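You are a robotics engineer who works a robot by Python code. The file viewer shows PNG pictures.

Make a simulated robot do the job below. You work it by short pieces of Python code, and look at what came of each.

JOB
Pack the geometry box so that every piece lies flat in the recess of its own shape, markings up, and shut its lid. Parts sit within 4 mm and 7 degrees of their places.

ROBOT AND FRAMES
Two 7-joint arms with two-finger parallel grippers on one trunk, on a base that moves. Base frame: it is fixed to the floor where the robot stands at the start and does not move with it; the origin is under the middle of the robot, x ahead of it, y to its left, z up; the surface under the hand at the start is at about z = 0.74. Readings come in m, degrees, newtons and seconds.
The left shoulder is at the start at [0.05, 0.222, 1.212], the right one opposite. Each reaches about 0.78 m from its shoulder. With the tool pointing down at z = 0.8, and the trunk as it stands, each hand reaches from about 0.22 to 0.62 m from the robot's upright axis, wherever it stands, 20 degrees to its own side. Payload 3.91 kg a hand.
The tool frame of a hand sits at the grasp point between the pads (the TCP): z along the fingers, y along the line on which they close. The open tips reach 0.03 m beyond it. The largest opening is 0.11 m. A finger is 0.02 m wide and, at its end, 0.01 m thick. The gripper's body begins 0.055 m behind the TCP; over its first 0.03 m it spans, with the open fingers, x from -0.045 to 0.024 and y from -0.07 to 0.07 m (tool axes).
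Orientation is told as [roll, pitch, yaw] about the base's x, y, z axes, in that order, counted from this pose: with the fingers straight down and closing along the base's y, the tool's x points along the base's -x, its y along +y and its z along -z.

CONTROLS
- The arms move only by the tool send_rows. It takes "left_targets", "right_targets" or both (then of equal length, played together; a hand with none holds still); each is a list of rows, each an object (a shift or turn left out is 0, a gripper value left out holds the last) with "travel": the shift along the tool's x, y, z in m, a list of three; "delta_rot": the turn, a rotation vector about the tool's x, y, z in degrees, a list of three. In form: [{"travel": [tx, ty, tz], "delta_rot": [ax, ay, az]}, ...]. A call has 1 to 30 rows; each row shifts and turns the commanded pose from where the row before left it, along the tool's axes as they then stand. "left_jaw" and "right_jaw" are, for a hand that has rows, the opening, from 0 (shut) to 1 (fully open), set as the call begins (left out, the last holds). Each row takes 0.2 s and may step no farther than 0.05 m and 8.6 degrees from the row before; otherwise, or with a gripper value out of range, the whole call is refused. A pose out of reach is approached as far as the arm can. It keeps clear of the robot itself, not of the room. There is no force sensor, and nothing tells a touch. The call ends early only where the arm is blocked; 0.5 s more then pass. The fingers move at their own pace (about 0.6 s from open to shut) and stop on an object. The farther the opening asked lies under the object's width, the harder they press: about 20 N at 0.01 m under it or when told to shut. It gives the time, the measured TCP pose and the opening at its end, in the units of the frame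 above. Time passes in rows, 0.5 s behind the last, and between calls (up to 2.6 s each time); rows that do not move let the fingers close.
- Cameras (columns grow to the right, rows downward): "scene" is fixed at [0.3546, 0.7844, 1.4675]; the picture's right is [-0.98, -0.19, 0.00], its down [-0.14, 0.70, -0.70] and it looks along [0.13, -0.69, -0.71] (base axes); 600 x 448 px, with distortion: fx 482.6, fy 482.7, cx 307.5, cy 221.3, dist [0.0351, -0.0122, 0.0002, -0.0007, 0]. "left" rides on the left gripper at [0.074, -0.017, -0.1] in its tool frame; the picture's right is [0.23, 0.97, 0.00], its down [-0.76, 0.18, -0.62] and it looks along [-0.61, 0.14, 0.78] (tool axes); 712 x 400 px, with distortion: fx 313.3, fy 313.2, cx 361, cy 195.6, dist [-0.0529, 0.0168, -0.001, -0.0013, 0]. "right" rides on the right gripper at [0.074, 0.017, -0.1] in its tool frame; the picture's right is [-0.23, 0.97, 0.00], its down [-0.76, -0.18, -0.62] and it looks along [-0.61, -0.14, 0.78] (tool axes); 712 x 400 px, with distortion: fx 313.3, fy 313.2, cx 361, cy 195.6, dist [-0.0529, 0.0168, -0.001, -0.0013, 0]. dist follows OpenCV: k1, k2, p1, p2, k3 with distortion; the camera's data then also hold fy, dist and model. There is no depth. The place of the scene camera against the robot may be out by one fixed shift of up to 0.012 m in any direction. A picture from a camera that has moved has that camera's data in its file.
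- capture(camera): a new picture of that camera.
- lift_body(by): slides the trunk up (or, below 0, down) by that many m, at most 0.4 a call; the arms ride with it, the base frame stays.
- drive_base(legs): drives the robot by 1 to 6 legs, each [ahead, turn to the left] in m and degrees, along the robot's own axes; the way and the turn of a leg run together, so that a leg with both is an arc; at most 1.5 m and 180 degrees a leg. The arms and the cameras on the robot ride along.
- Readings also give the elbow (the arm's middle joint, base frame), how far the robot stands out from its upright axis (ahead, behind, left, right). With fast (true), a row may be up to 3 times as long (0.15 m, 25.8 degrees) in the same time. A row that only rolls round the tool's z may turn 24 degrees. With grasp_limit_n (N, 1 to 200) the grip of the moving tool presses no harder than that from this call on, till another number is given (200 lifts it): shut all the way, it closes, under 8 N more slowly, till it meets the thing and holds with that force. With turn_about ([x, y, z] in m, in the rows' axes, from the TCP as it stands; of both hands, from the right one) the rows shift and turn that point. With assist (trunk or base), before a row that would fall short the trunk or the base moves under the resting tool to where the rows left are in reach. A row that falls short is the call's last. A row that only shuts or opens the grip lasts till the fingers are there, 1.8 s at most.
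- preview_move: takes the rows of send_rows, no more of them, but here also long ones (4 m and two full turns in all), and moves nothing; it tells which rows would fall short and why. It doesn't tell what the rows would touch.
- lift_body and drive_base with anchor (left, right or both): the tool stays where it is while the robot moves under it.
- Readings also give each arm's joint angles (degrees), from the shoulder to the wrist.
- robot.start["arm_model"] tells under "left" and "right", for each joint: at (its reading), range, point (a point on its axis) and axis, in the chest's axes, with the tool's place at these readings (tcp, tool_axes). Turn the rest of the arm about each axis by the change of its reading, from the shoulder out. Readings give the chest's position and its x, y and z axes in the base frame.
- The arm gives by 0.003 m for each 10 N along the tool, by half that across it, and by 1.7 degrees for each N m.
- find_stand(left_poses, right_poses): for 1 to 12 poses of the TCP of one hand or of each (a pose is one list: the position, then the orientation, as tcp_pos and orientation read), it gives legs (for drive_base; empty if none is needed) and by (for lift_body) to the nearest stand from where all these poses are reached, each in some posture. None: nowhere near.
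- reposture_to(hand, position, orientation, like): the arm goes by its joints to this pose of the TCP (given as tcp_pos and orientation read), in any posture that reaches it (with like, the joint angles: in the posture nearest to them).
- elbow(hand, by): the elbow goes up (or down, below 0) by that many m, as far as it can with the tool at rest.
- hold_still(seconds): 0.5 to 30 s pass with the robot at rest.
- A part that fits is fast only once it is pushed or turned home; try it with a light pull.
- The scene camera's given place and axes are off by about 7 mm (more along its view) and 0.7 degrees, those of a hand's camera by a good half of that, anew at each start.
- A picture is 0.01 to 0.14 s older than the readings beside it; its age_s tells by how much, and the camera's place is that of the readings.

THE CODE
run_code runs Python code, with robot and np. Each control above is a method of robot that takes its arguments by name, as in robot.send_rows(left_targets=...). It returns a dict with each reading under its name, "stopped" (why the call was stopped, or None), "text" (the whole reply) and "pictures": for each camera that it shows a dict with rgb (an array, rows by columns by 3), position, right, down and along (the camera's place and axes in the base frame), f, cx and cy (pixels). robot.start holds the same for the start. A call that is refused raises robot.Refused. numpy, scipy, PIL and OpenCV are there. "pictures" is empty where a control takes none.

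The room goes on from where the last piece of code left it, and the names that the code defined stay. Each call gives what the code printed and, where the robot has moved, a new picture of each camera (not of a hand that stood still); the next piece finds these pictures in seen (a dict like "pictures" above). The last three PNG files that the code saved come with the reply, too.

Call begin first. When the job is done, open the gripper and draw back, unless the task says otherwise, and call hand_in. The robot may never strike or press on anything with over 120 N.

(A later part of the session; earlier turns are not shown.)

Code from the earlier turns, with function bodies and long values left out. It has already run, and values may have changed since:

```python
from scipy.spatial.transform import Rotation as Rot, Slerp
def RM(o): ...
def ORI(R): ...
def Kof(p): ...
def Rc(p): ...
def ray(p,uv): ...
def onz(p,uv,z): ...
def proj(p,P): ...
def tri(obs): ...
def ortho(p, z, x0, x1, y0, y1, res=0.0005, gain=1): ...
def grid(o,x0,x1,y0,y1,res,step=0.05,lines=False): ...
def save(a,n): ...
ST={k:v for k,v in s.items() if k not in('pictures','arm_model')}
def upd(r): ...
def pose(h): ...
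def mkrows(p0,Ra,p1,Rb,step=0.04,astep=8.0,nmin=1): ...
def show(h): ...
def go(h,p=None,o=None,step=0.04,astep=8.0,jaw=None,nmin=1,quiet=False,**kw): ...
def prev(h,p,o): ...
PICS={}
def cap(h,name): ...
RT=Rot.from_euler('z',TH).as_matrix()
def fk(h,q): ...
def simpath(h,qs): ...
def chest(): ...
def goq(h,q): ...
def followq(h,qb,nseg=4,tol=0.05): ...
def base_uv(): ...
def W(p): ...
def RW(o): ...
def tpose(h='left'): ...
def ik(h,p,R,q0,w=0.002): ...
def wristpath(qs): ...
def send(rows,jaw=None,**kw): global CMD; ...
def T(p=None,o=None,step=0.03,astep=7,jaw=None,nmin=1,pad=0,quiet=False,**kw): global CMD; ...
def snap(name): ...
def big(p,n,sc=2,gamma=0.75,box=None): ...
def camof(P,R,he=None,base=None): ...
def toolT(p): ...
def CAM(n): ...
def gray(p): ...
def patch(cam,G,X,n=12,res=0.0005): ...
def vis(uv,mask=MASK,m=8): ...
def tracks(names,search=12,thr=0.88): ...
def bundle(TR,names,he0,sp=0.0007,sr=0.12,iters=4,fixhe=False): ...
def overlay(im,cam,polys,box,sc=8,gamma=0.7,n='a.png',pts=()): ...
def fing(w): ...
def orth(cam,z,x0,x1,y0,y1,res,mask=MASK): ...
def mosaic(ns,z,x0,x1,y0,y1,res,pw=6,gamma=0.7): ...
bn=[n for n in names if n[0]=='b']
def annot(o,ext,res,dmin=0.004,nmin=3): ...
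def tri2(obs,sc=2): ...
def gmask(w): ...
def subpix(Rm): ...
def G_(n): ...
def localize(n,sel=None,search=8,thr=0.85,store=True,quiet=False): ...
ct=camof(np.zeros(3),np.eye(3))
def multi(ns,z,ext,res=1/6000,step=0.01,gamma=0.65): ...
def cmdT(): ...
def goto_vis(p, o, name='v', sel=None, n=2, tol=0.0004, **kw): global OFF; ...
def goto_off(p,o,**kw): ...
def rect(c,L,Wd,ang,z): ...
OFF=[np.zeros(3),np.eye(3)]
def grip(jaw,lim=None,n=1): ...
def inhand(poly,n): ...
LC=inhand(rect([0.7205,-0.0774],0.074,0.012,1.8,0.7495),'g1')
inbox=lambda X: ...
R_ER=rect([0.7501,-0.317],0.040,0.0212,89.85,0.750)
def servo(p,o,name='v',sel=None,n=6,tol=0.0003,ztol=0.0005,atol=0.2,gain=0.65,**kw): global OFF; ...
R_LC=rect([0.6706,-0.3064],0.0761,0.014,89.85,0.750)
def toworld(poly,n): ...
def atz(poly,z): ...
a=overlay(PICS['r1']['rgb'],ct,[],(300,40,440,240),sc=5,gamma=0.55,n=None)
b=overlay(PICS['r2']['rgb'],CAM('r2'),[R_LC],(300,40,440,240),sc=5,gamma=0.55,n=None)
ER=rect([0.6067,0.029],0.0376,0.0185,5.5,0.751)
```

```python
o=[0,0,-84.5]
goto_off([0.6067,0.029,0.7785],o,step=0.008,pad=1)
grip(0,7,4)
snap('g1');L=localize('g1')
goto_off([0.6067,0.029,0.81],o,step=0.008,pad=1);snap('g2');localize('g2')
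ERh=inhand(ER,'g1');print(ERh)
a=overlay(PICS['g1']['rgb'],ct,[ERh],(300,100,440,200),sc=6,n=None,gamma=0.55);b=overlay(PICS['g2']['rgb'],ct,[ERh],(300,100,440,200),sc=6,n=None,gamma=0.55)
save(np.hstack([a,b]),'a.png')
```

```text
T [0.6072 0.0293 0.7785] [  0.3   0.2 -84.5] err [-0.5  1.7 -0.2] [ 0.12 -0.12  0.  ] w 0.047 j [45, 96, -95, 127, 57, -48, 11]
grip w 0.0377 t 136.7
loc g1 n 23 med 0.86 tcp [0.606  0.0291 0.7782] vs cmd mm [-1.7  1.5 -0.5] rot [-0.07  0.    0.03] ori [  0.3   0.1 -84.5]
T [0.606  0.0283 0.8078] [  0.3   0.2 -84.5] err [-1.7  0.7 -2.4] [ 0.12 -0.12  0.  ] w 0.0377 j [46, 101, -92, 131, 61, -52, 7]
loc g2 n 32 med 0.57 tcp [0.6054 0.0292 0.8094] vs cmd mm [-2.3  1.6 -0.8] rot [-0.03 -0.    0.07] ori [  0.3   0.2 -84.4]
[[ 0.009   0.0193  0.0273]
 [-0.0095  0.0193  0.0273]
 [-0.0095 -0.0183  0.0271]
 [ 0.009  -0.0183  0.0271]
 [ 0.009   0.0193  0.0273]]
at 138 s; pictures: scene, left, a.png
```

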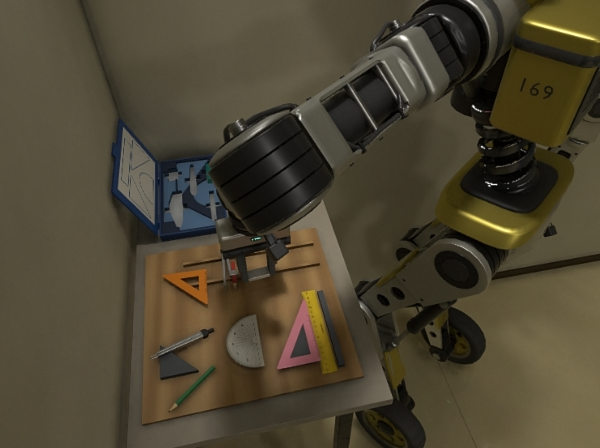

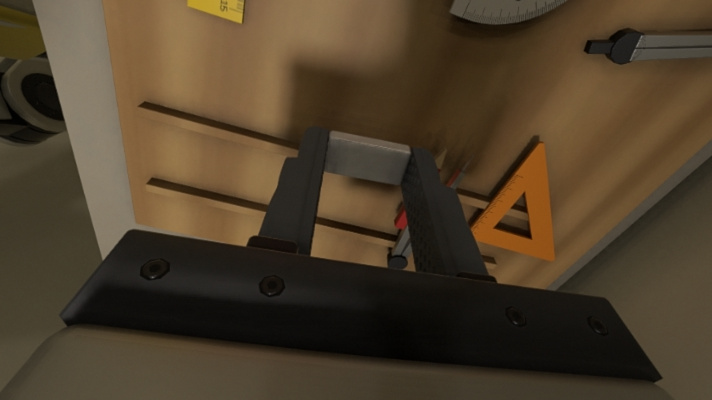

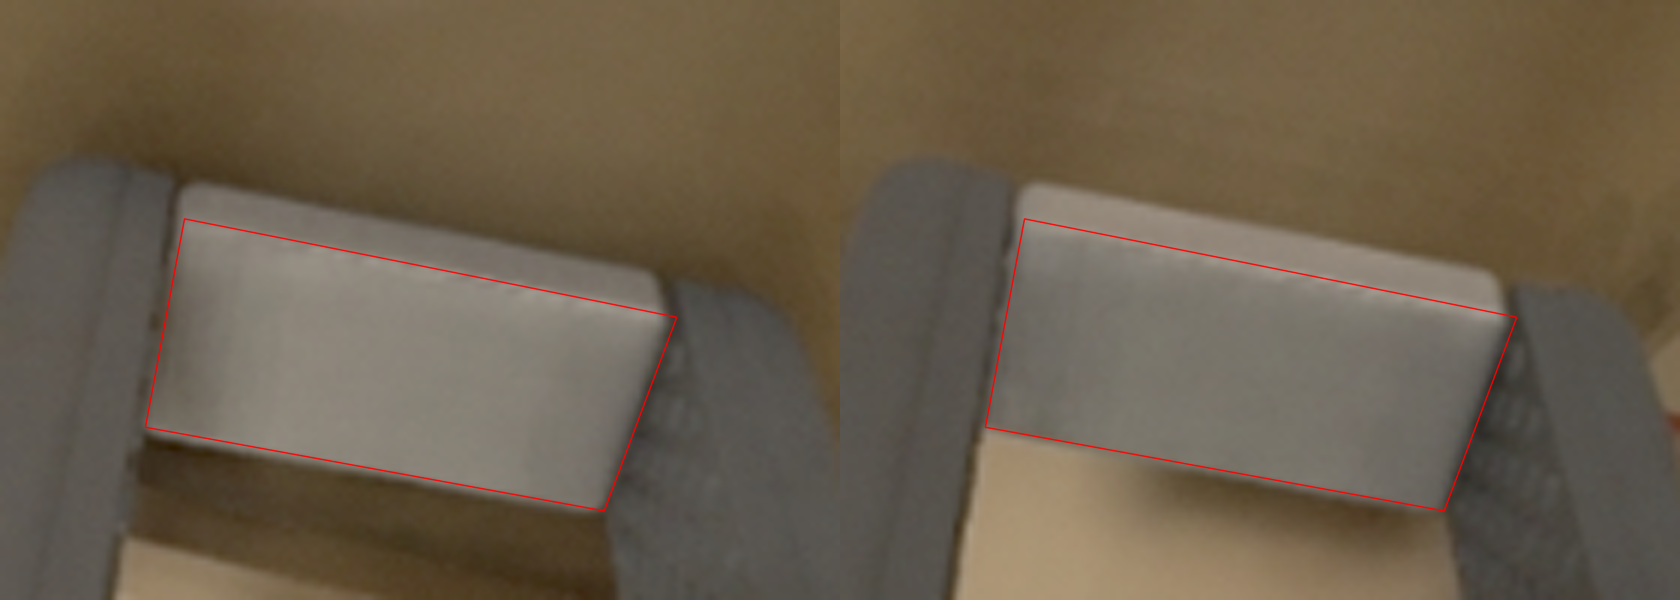

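```python
ERh=rect([-0.0006,0],0.0185,0.0377,0,0.0272)
goto_off([0.62,0.0,0.835],[0,0,-70])
goto_off([0.69,-0.12,0.835],[0,0,-20])
print(prev('left',W([0.7495,-0.317,0.80]),RW([0,0,0])))
goto_off([0.72,-0.28,0.83],[0,0,0])
servo([0.7495,-0.317,0.81],[0,0,-0.15],'h',sel=inbox,n=2,tol=0.0007,ztol=0.001,step=0.015);show('left')
overlay(PICS['h']['rgb'],CAM('h'),[R_ER],(250,30,480,230),sc=5,gamma=0.55)
ext=(0.725,0.775,-0.345,-0.29)
o=[grid(np.clip((mosaic(bn,z,*ext,1/14000,gamma=0.6).astype(float)-40)*2.2,0,255).astype(np.uint8),*ext,1/14000,0.005) for z in(0.750,0.753)]
save(np.hstack(o),'b.png')
```

```text
T [0.6211 0.001  0.8314] [  0.4   0.  -70.1] err [ 0.   2.4 -3.8] [ 0.03 -0.22 -0.1 ] w 0.0377 j [50, 99, -86, 131, 68, -59, 20]
T [ 0.6902 -0.1214  0.8339] [  0.3  -0.5 -20.1] err [-0.9 -0.  -1.3] [ 0.   -0.41 -0.1 ] w 0.0377 j [59, 75, -80, 108, 75, -73, 67]
every row is in reach
T [ 0.7205 -0.2815  0.827 ] [ 0.3 -0.1 -0.2] err [-0.5 -0.2 -3.2] [ 0.19  0.06 -0.2 ] w 0.0377 j [66, 43, -79, 73, 75, -80, 81]
   miss mm [-1.63 -1.13 -0.84] deg [ 0.2  -0.01 -0.29] w 0.0377
   miss mm [-0.25  0.03 -0.86] deg [-0.18 -0.    0.01] w 0.0377
left [0.8146 0.0045 0.8078] [-0.1, -0.2, 23.3] w 0.0377 j [67.5, 33.2, -78.2, 53.2, 75.2, -78.0, 71.9] elb [0.6142, 0.2031, 1.0611] t 144.7
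at 145 s; pictures: scene, left, a.png, b.png
```

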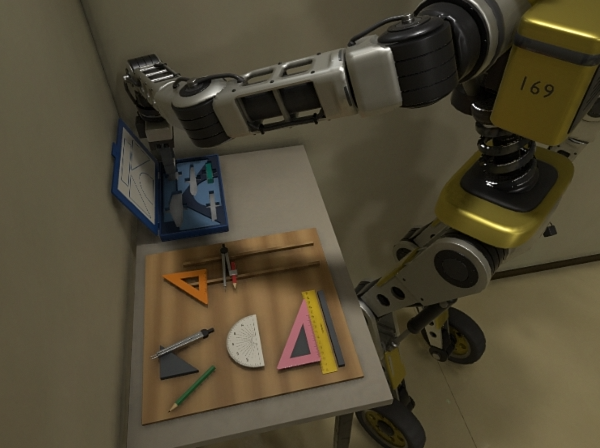

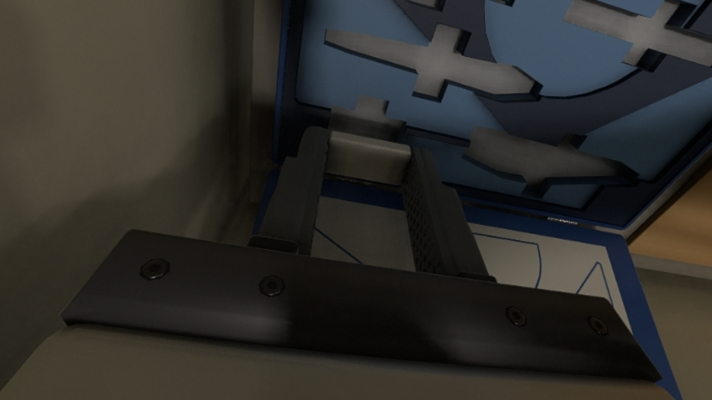

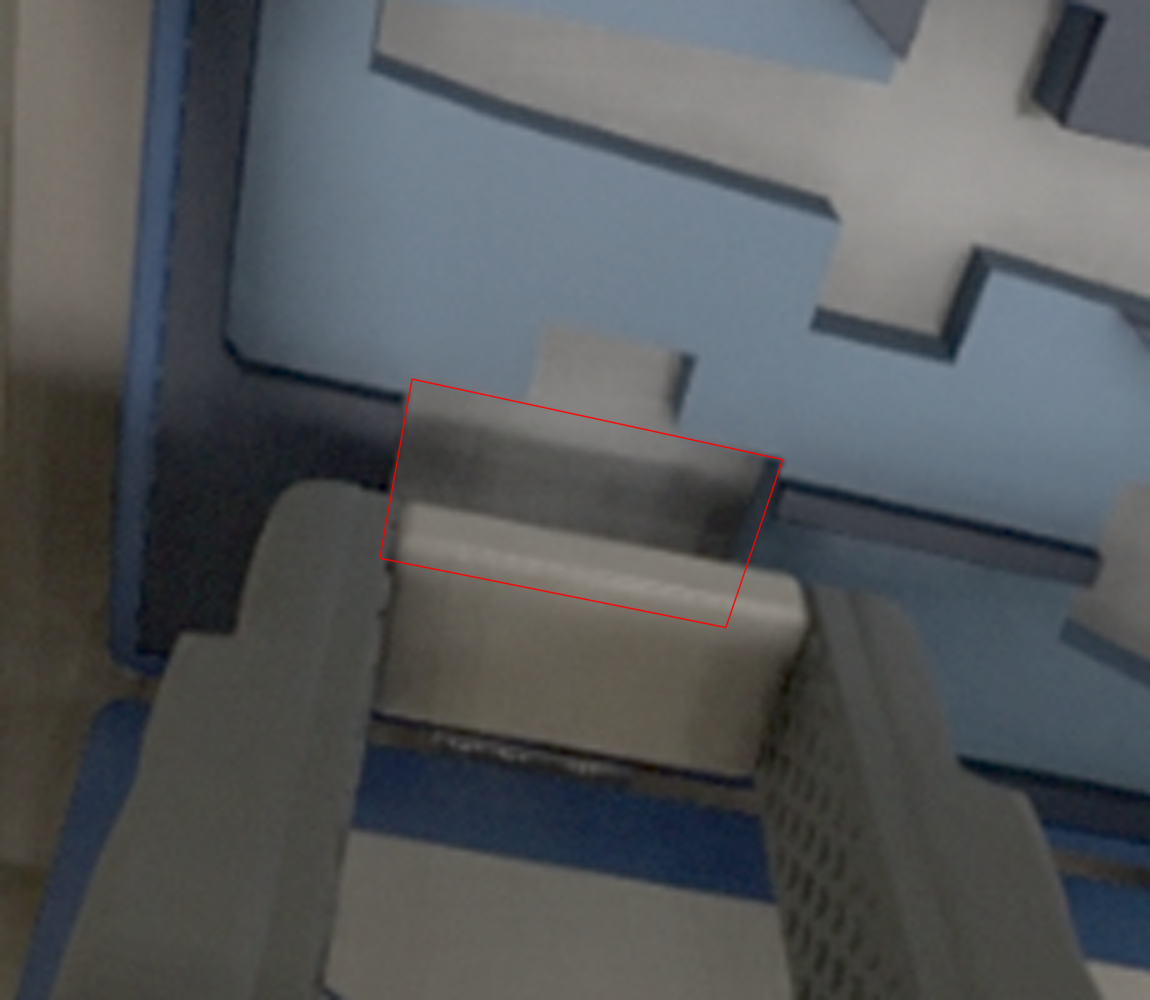

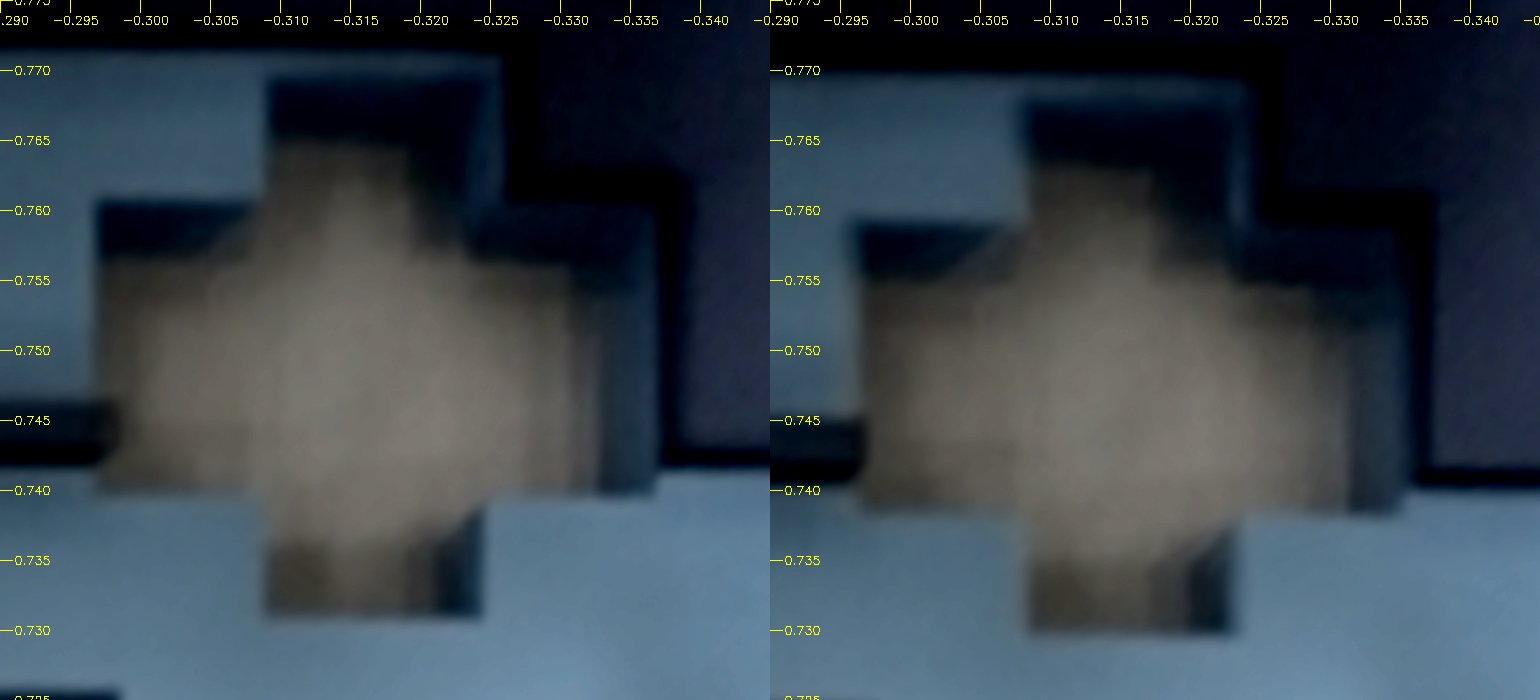

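```python
servo([0.7496,-0.3169,0.788],[0,0,-0.15],'r0',sel=inbox,step=0.008)
overlay(PICS['r0']['rgb'],CAM('r0'),[R_ER,toworld(ERh,'r0'),atz(toworld(ERh,'r0'),0.750)],(300,100,440,200),sc=8,gamma=0.55)
```

```text
miss mm [ 0.87 -0.7   1.74] deg [-0.2   0.04 -0.03] w 0.0377
   miss mm [ 1.11 -0.02  0.74] deg [ 0.3  -0.13  0.  ] w 0.0377
   miss mm [-0.07 -0.89 -0.16] deg [-0.19  0.04 -0.  ] w 0.0377
   miss mm [ 0.14  0.09 -0.07] deg [-0.19  0.05  0.01] w 0.0377
at 148 s; pictures: scene, left, a.png
```

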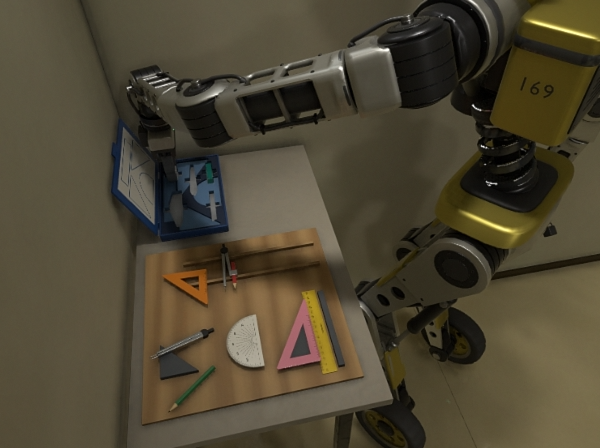

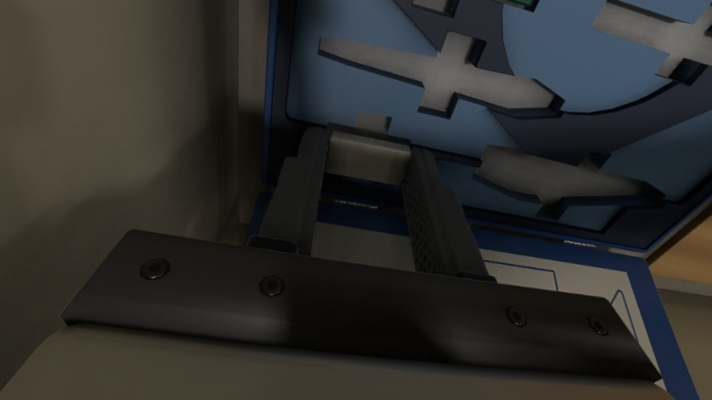

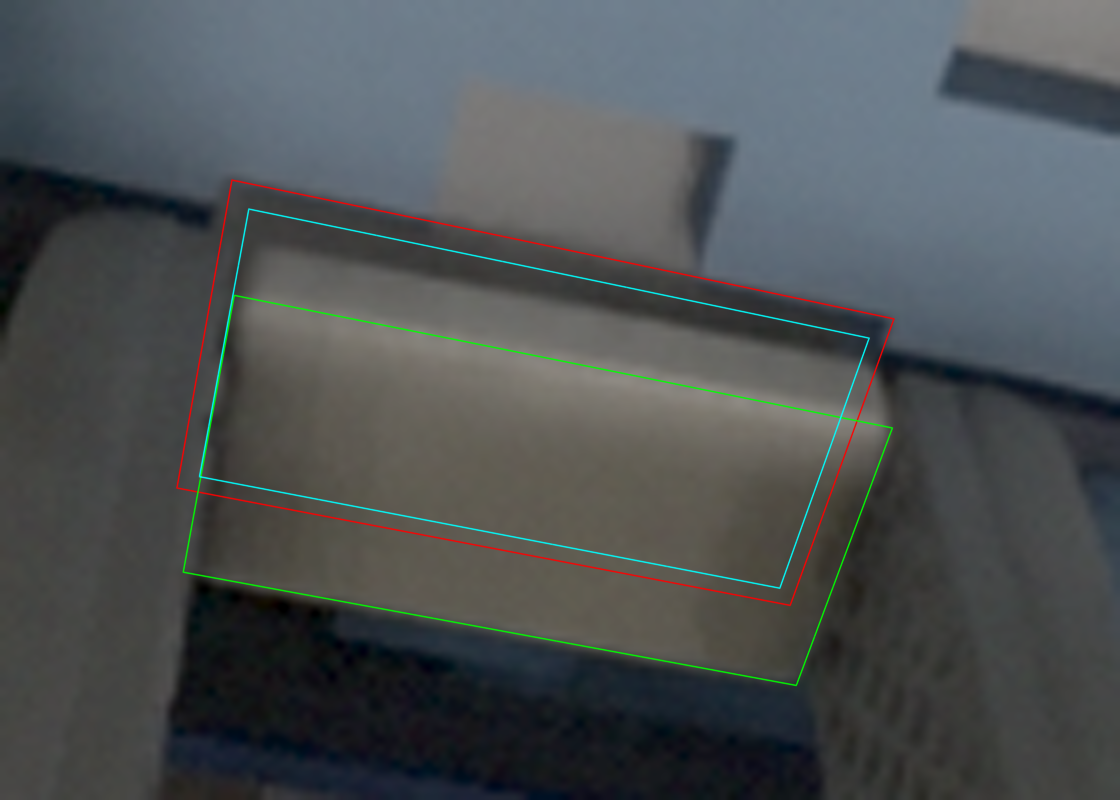

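```python
grip(0.043/0.11,None,3)
snap('r1')
goto_off([0.7496,-0.3169,0.81],[0,0,-0.15],step=0.01)
goto_off([0.73,-0.29,0.83],[0,0,-0.15],pad=2);snap('r2');localize('r2',sel=inbox)
a=overlay(PICS['r1']['rgb'],ct,[],(300,90,440,210),sc=5,gamma=0.55,n=None);b=overlay(PICS['r2']['rgb'],CAM('r2'),[R_ER],(280,70,420,190),sc=5,gamma=0.55,n=None)
save(np.hstack([a,b]),'a.png')
ext=(0.64,0.68,-0.085,0.05)
save(np.vstack(multi(['p2','p0','p8','t2'],0.757,ext,1/8000)),'b.png')
ext=(0.725,0.77,-0.27,-0.135)
o=[grid(np.clip((mosaic(bn,z,*ext,1/10000,gamma=0.6).astype(float)-40)*2.2,0,255).astype(np.uint8),*ext,1/10000,0.005) for z in(0.750,0.753)]
save(np.vstack(o),'c.png')
```

```text
grip w 0.0426 t 148.9
T [ 0.7519 -0.3163  0.8088] [ 0.2 -0.3  0. ] err [ 1.3  0.3 -1.4] [-0.21 -0.13 -0.03] w 0.0426 j [68, 33, -80, 53, 76, -77, 72]
T [ 0.7315 -0.2886  0.8304] [ 0.2 -0.3  0. ] err [0.6 1.1 0.2] [-0.21 -0.13 -0.03] w 0.0426 j [68, 42, -79, 70, 76, -80, 80]
loc r2 n 82 med 0.62 tcp [ 0.73   -0.2881  0.8297] vs cmd mm [-1.   1.6 -0.5] rot [-0.04  0.03  0.05] ori [ 0.2 -0.3  0. ]
at 151 s; pictures: scene, left, a.png, b.png, c.png
```

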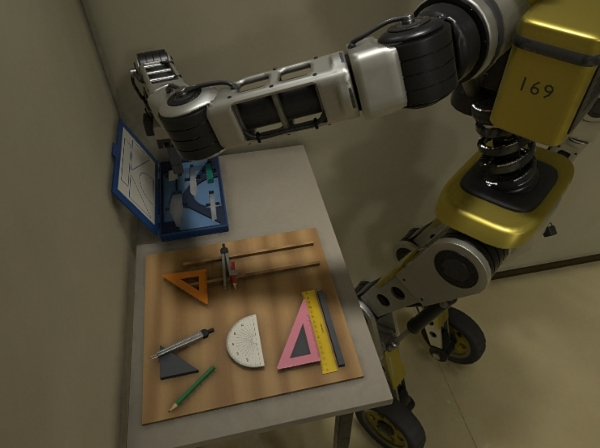

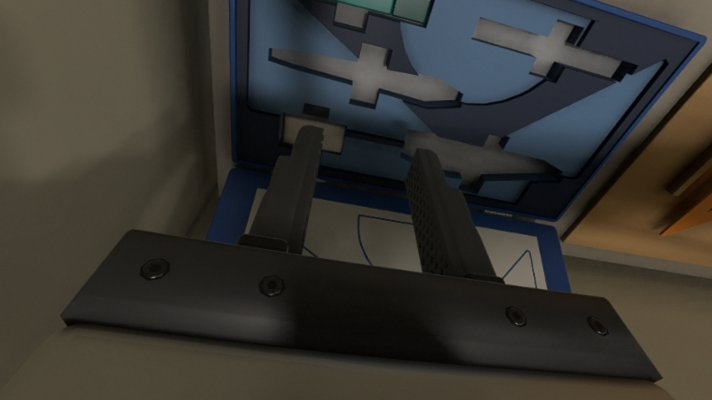

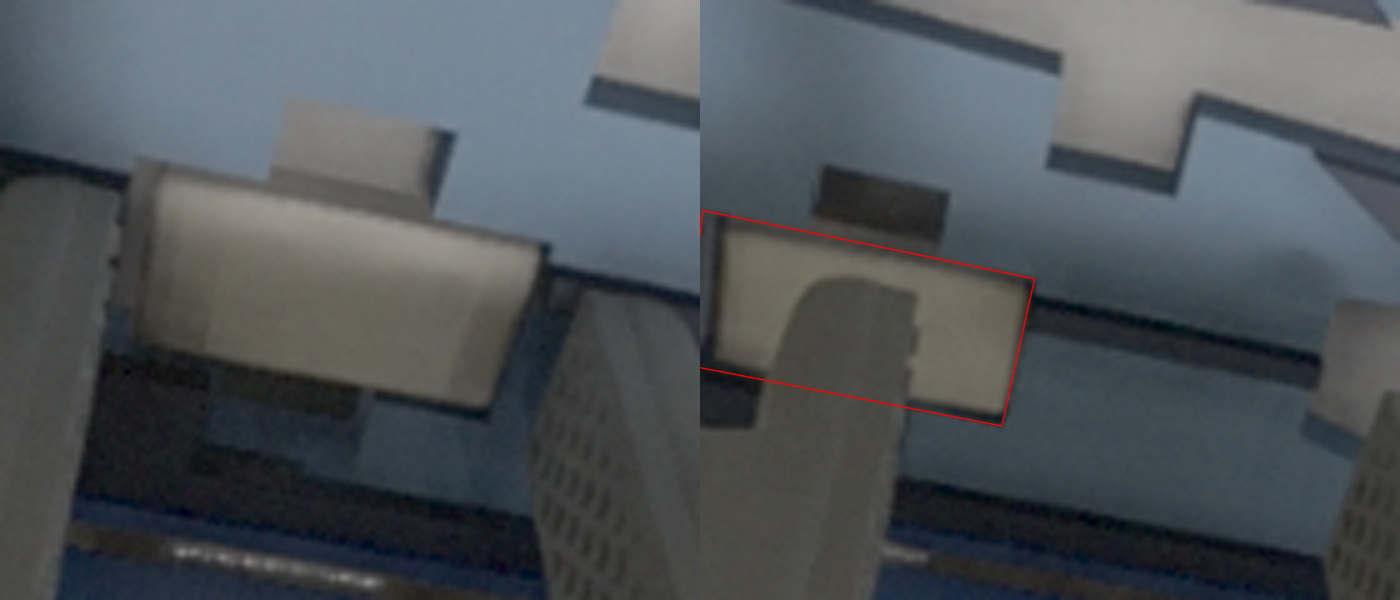

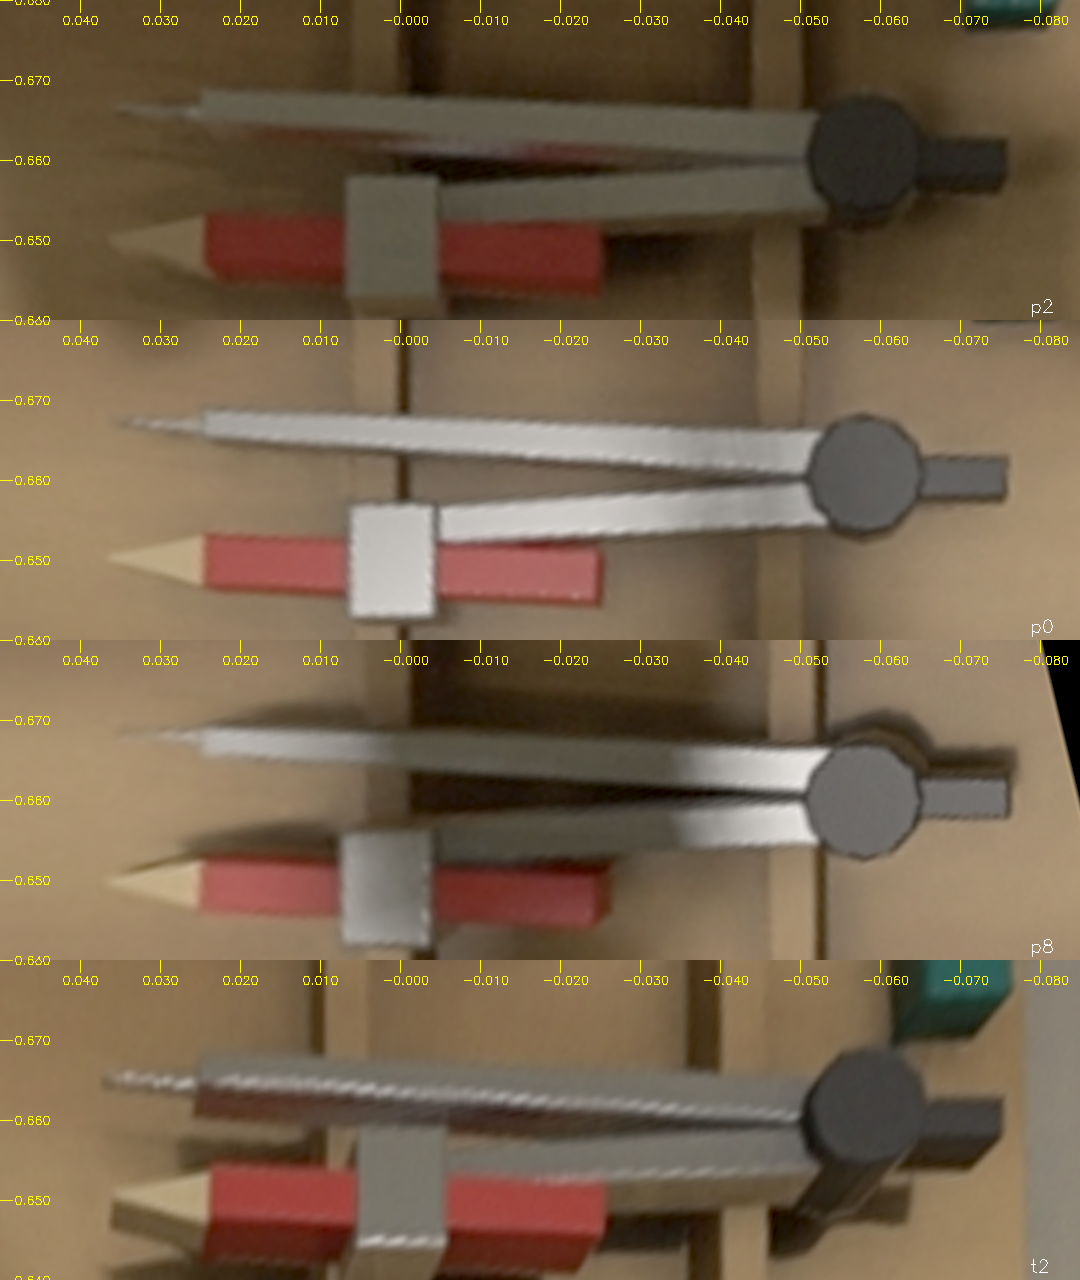

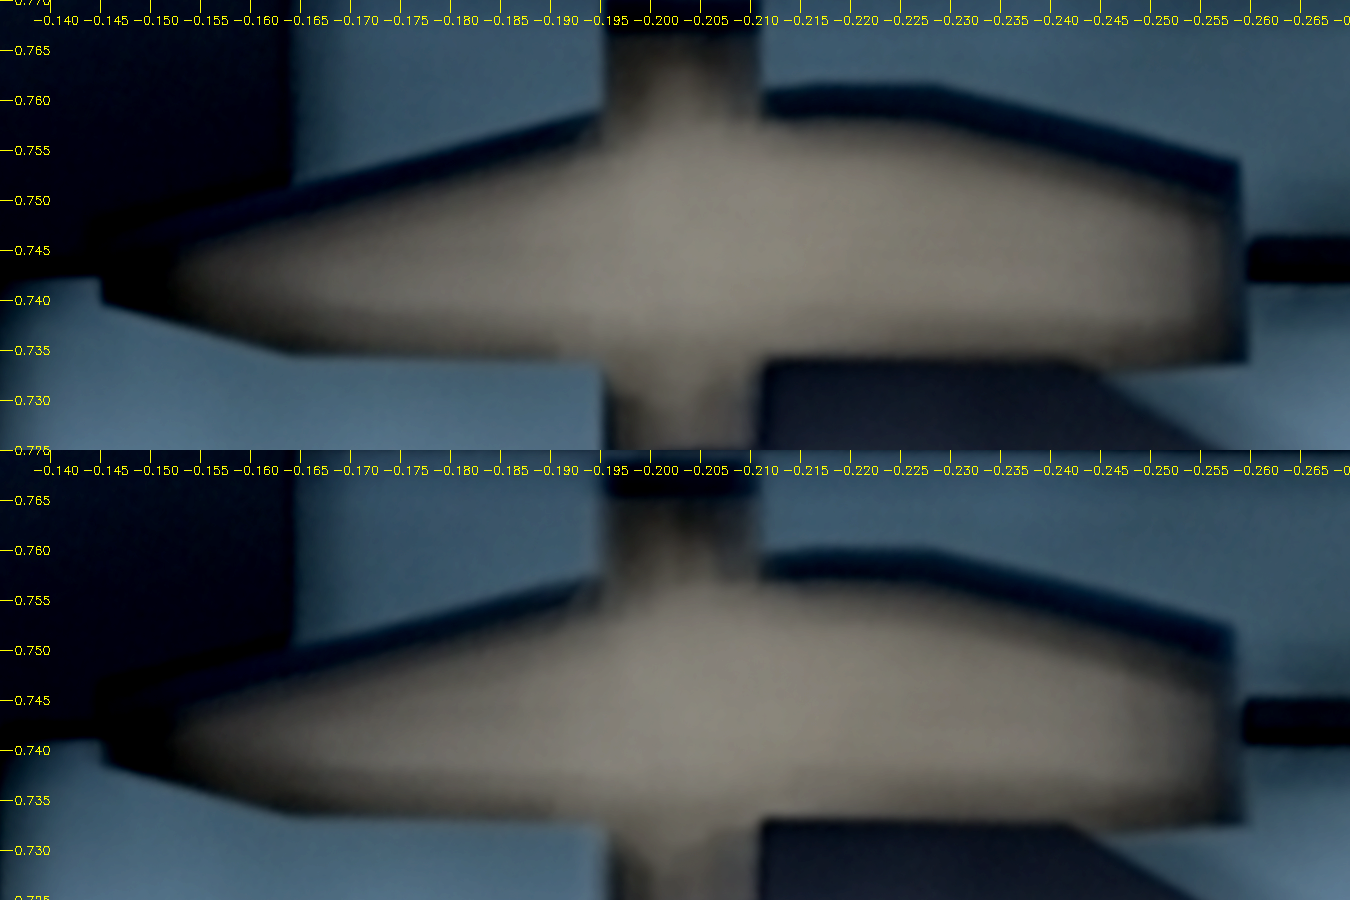

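```python
from scipy.optimize import minimize
def edges_in(poly):
    poly=np.array(poly)[:,:2];c=poly.mean(0);N=[];D=[]
    for a,b in zip(poly,np.roll(poly,-1,0)):
        if np.linalg.norm(b-a)<1e-6:continue
        n=np.array([-(b-a)[1],(b-a)[0]]);n/=np.linalg.norm(n)
        if (c-a)@n<0:n=-n
        N.append(n);D.append(n@a)
    return np.array(N),np.array(D)
def r2(a):a=np.radians(a);return np.array([[np.cos(a),-np.sin(a)],[np.sin(a),np.cos(a)]])
def fit_tool(hand_poly,recess,yaw0,pitch=0):
    # tool (u,v,yaw) that centres the held outline in the recess
    N,D=edges_in(recess);h=np.array(hand_poly)
    def clr(x):
        Q=(h@RM([0,pitch,x[2]]).T)[:,:2]+x[:2]*1e-3;return ((Q@N.T-D).min(0))*1e3
    c0=(np.array(recess)[:,:2].mean(0)-(h@RM([0,pitch,yaw0]).T)[:,:2].mean(0))*1e3
    r=minimize(lambda x:np.log(np.exp(-2*clr(x)).sum()),np.r_[c0,yaw0],method='Nelder-Mead',options=dict(xatol=1e-3,fatol=1e-6,maxiter=3000,initial_simplex=np.r_[c0,yaw0]+np.vstack([np.zeros(3),np.eye(3)])))
    print('fit',r.x,'clear',np.round(clr(r.x),2));return r.x[:2]*1e-3,r.x[2]
def cl(P,z):P=np.array(P,float);P=np.c_[P,np.full(len(P),z)];return np.vstack([P,P[:1]])
head=[(0.6604+0.0075*np.cos(a),-0.058+0.0075*np.sin(a)) for a in np.radians([30,0,-30,-60])]
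head2=[(0.6604+0.0075*np.cos(a),-0.058+0.0075*np.sin(a)) for a in np.radians([-120,-150,180,150])]
CO=cl([(0.6671,0.0356),(0.6688,0.0245),(0.6662,-0.051)]+head+[(0.6629,-0.0759),(0.6575,-0.0759)]+head2+[(0.6443,-0.0253),(0.6452,-0.0045),(0.6429,-0.0045),(0.6429,0.0063),(0.6457,0.0063),(0.6463,0.0245),(0.650,0.0365)],0.757)
R_CO=cl([(0.7398,-0.145),(0.7345,-0.1635),(0.7335,-0.2597),(0.7538,-0.259),(0.7617,-0.2285),(0.7616,-0.216),(0.759,-0.195),(0.7465,-0.145)],0.750)
pk=np.array([0.6561,-0.017,0.7855])
fit_tool((CO-pk)@RM([0,0,87.9]),R_CO,-92)
goto_off([0.69,-0.12,0.84],[0,0,0],jaw=0.036/0.11)
goto_off([0.6561,-0.017,0.84],[0,0,45])
print(prev('left',W([0.6561,-0.017,0.7855]),RW([0,0,87.9])))
```

```text
fit [ 746.7713 -204.8464  -92.283 ] clear [0.6  0.3  0.67 0.61 1.68 0.59 0.77 0.93]
T [ 0.6933 -0.1173  0.8375] [ 0.1 -0.4  0. ] err [ 2.4  2.4 -2.7] [-0.31 -0.23 -0.18] w 0.0354 j [60, 76, -80, 108, 76, -73, 86]
T [ 0.6566 -0.0154  0.8393] [ 0.  -0.4 45.3] err [-0.5  1.4 -0.9] [-0.12 -0.11  0.12] w 0.0354 j [52, 95, -83, 124, 74, -63, 130]
every row is in reach
at 154 s; pictures: scene, left
```

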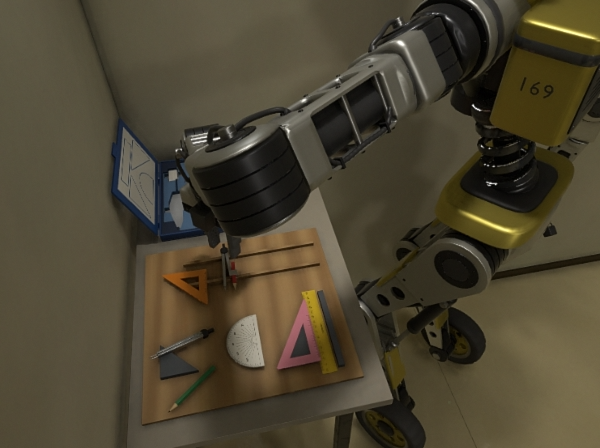

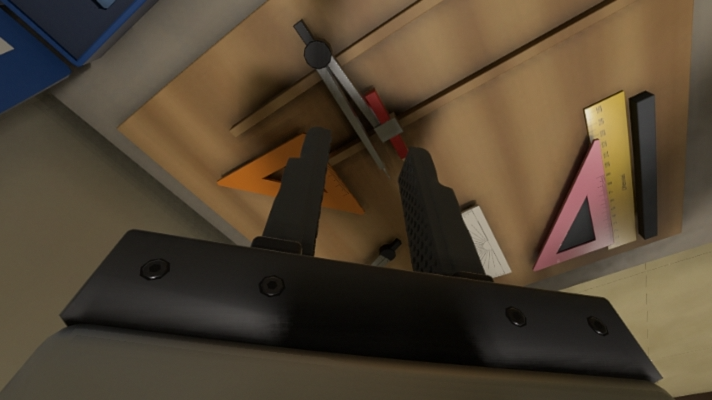

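```python
o=[0,0,87.9]
goto_off([0.6561,-0.017,0.825],o)
servo([0.6561,-0.017,0.803],o,'h',n=3,tol=0.0006,ztol=0.001,step=0.012);show('left')
overlay(PICS['h']['rgb'],CAM('h'),[CO],(290,10,450,220),sc=5,gamma=0.6)
```

```text
T [ 0.657  -0.0169  0.8231] [-0.3 -0.3 87.9] err [-0.  -0.1 -2.1] [-0.12 -0.14 -0.18] w 0.0354 j [66, 94, -98, 122, 72, -62, 172]
   miss mm [0.84 0.3  0.82] deg [ 0.39 -0.33 -0.08] w 0.0354
   miss mm [0.86 0.09 0.69] deg [-0.1  -0.21  0.5 ] w 0.0354
   miss mm [ 0.15  0.6  -0.42] deg [-0.08  0.28 -0.07] w 0.0354
left [0.6089 0.2456 0.8011] [0.3, 0.1, 111.1] w 0.0354 j [106.5, 94.7, -139.9, 120.9, 70.3, -62.5, 171.7] elb [0.4682, 0.4539, 1.1306] t 162.6
at 163 s; pictures: scene, left, a.png
```

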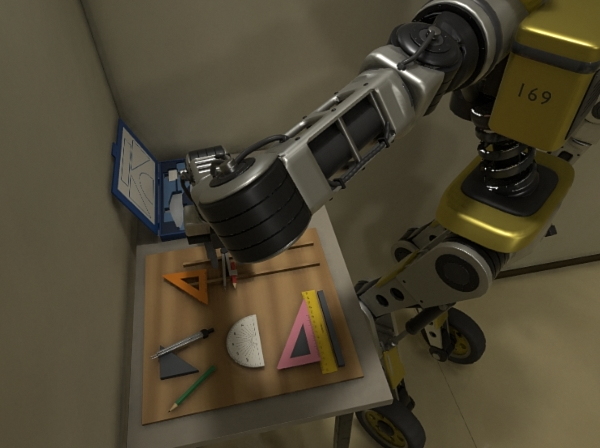

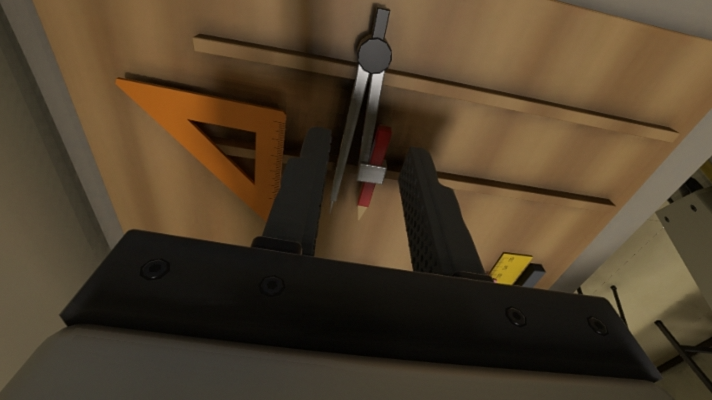

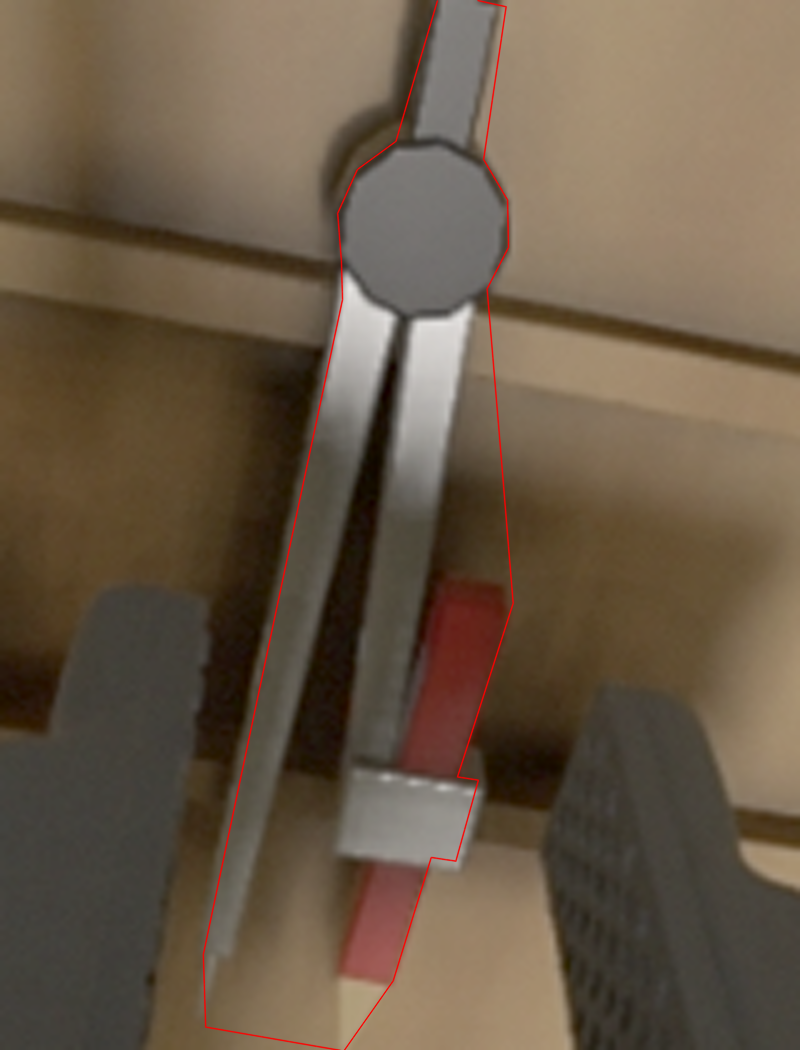

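```python
servo([0.6561,-0.0172,0.7855],o,'g0',n=2,tol=0.0007,ztol=0.0008,step=0.008);show('left')
grip(0,7,4)
snap('g1');L=localize('g1')
a=overlay(PICS['g0']['rgb'],CAM('g0'),[CO],(300,0,440,240),sc=5,n=None,gamma=0.55);b=overlay(PICS['g1']['rgb'],CAM('g1'),[CO],(300,0,440,240),sc=5,n=None,gamma=0.55)
save(np.hstack([a,b]),'a.png')
```

```text
clock: 163.4
left_tcp_pos: [0.6101, 0.2439, 0.7943]
left_orientation: [0.3, 0.1, 111.1]
left_grip_width: 0.0354
left_joint angles: [105.8, 93.5, -140.7, 120.0, 70.1, -60.7, 172.2]
left_elbow: [0.4732, 0.4536, 1.1319]
left hand out of reach, approached as far as the arm can: row 2 (row 2: joint 3, 7 at its end (1 is at the shoulder); short by 0.005 m and 0.0 degrees)
right_tcp_pos: [-0.0198, -0.2321, 0.4391]
right_orientation: [-0.1, 0.3, -28.7]
right_grip_width: 0.0001
right_joint angles: [-36.9, 21.7, -20.0, 55.5, 16.9, -14.5, 12.3]
right_elbow: [-0.0663, -0.2114, 0.913]
left joints allow a turn about the tool's z of: [340.0, 0.0]
trunk travel left (down, up): [-0.393, 0.089]
robot x, y, heading: [0.1799, 0.0225, -29.4]
stands out: [0.361, 0.293, 0.582, 0.39]
chest position: [0.181, 0.0231, 1.1484]
chest axes: [[0.8746, -0.4849, -0.0001], [0.4849, 0.8746, 0.0], [0.0001, 0.0, 1.0]]
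left [0.6101 0.2439 0.7943] [0.3, 0.1, 111.1] w 0.0354 j [105.8, 93.5, -140.7, 120.0, 70.1, -60.7, 172.2] elb [0.4732, 0.4536, 1.1319] t 163.4
grip w 0.0001 t 166.1
loc g1 n 43 med 0.28 tcp [ 0.6571 -0.0163  0.7958] vs cmd mm [0.3 1.  1.5] rot [ 0.03 -0.01  0.01] ori [ 0.3  0.1 87.8]
at 166 s; pictures: scene, left, a.png
```

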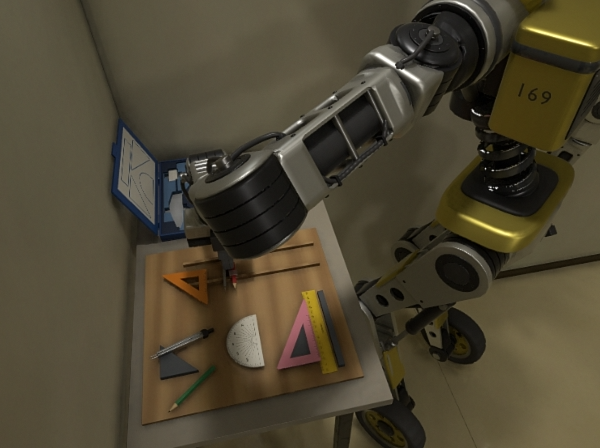

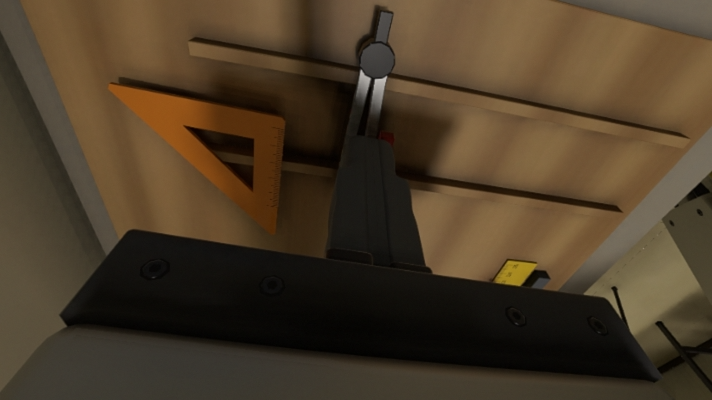

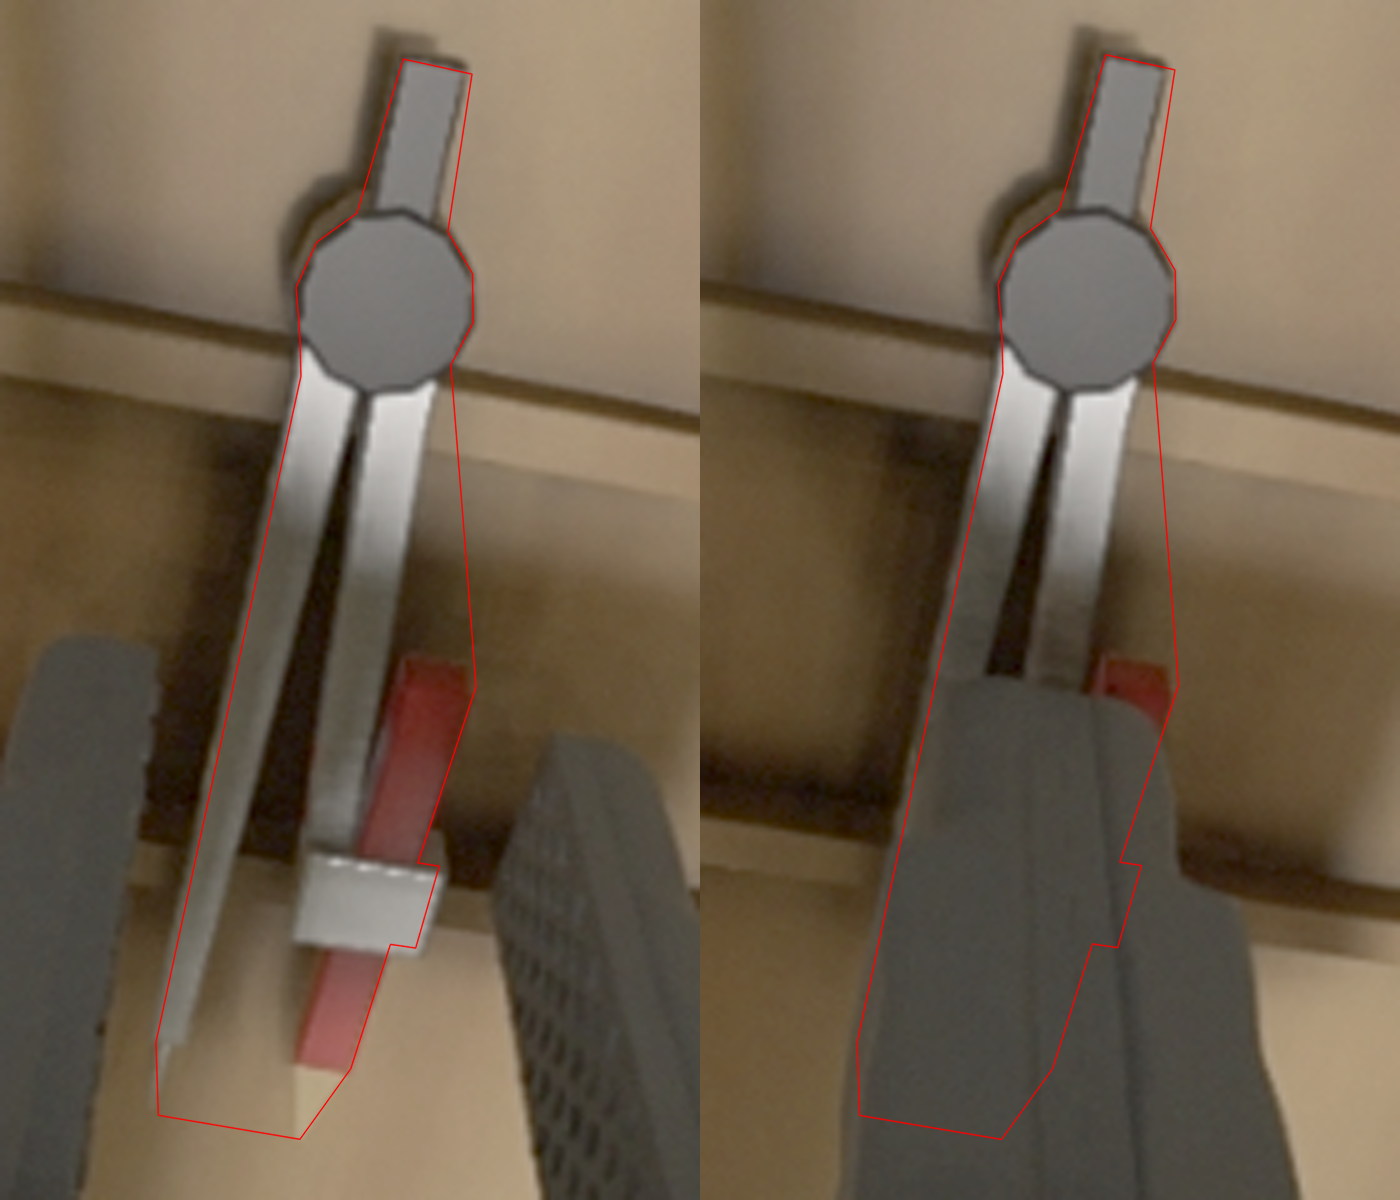

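```python
class Bad(Exception):pass
_send=send
def send(rows,jaw=None,**kw):
    r=_send(rows,jaw,**kw)
    if r.get('bad'): raise Bad('move fell short or was stopped')
    return r
OFF=[np.array([0.0003,0.001,0.0015]),np.eye(3)]
goto_off([0.6561,-0.017,0.83],[0,0,80],step=0.012,jaw=0.036/0.11)
goto_off([0.6561,-0.017,0.83],[0,0,50])
r=upd(robot.elbow(hand='left',by=0.08));show('left')
print(prev('left',W([0.6561,-0.017,0.7855]),RW([0,0,87.9])))
```

```text
T [ 0.6555 -0.0179  0.8286] [-0.4 -0.3 80. ] err [-0.3  0.1  0.1] [ 0.23 -0.45 -0.  ] w 0.036 j [107, 98, -134, 124, 71, -69, 162]
T [ 0.656  -0.0173  0.8289] [ 0.  -0.2 49.8] err [0.2 0.7 0.4] [ 0.15 -0.13 -0.2 ] w 0.036 j [100, 96, -129, 123, 71, -67, 133]
left [0.6095 0.2433 0.8291] [-0.1, -0.3, 73.2] w 0.036 j [-17.1, 107.0, -23.8, 124.1, 79.8, -47.0, 139.3] elb [0.5058, 0.4264, 1.219] t 171.7
every row is in reach
at 172 s; pictures: scene, left
```

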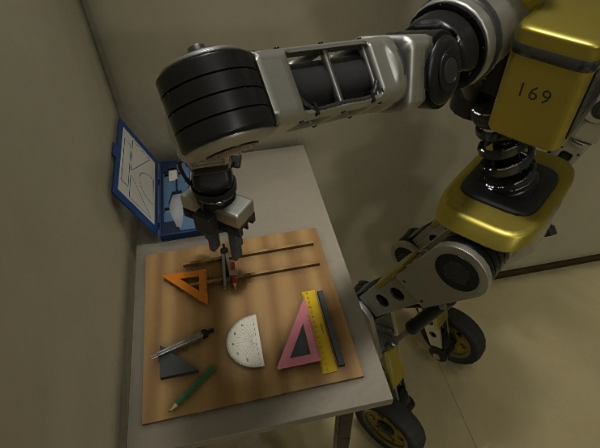

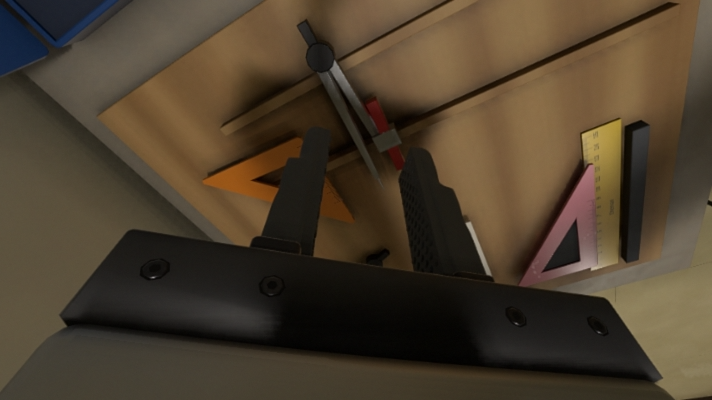

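```python
c,C=chest()
for q0 in ([-17,107,-24,124,80,-47,170],[50,92,-90,120,70,-60,170],[20,75,-50,120,60,-70,165],[0,60,-30,120,55,-85,160],[-20,50,-10,120,50,-95,150]):
    q,e=ik('left',W([0.6561,-0.017,0.7855]),RW([0,0,87.9]),q0);print(np.round(q),round(e,3),RT.T@(C@fk('left',q)[2][3]+c))
r=upd(robot.elbow(hand='left',by=-0.17));show('left')
```

```text
[ 110.   93. -147.  119.   70.  -58.  172.] 0.467 [0.6189 0.2258 1.1322]
[ 110.   93. -147.  119.   70.  -58.  172.] 0.467 [0.6189 0.2259 1.1322]
[ 110.   93. -147.  119.   70.  -58.  172.] 0.467 [0.6189 0.2258 1.1322]
[-30.  60.  11. 119.  57. -85. 160.] 0.001 [0.5514 0.2495 1.0116]
[-26.  50.  14. 119.  51. -93. 154.] 0.0 [0.5253 0.2402 0.9735]
left [0.6093 0.2431 0.8297] [-0.1, -0.2, 73.2] w 0.036 j [91.5, 96.3, -120.4, 123.9, 72.6, -66.6, 133.5] elb [0.4631, 0.4602, 1.138] t 175.5
at 175 s; pictures: scene
```

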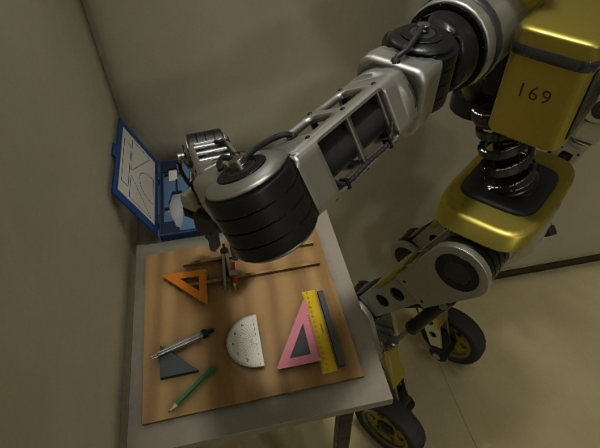

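```python
goto_off([0.68,-0.13,0.835],[0,0,40])
r=upd(robot.elbow(hand='left',by=-0.12));show('left')
goto_off([0.6561,-0.017,0.82],[0,0,60])
print(prev('left',W([0.6561,-0.017,0.7855]),RW([0,0,87.9])))
```

```text
T [ 0.6793 -0.1298  0.8349] [ 0.2 -0.2 39.9] err [-0.4  1.2  1.4] [ 0.28 -0.02 -0.1 ] w 0.036 j [90, 72, -115, 110, 80, -66, 131]
left [0.6748 0.1499 0.8347] [0.2, -0.1, 63.2] w 0.036 j [21.2, 64.0, -31.3, 110.2, 64.7, -91.5, 123.7] elb [0.5143, 0.3911, 1.0255] t 179.1
T [ 0.6548 -0.0145  0.8188] [-0.3  0.  60. ] err [-1.   3.5  0.3] [-0.15 -0.26 -0.  ] w 0.036 j [-6, 99, -32, 123, 75, -52, 148]
every row is in reach
at 180 s; pictures: scene, left
```

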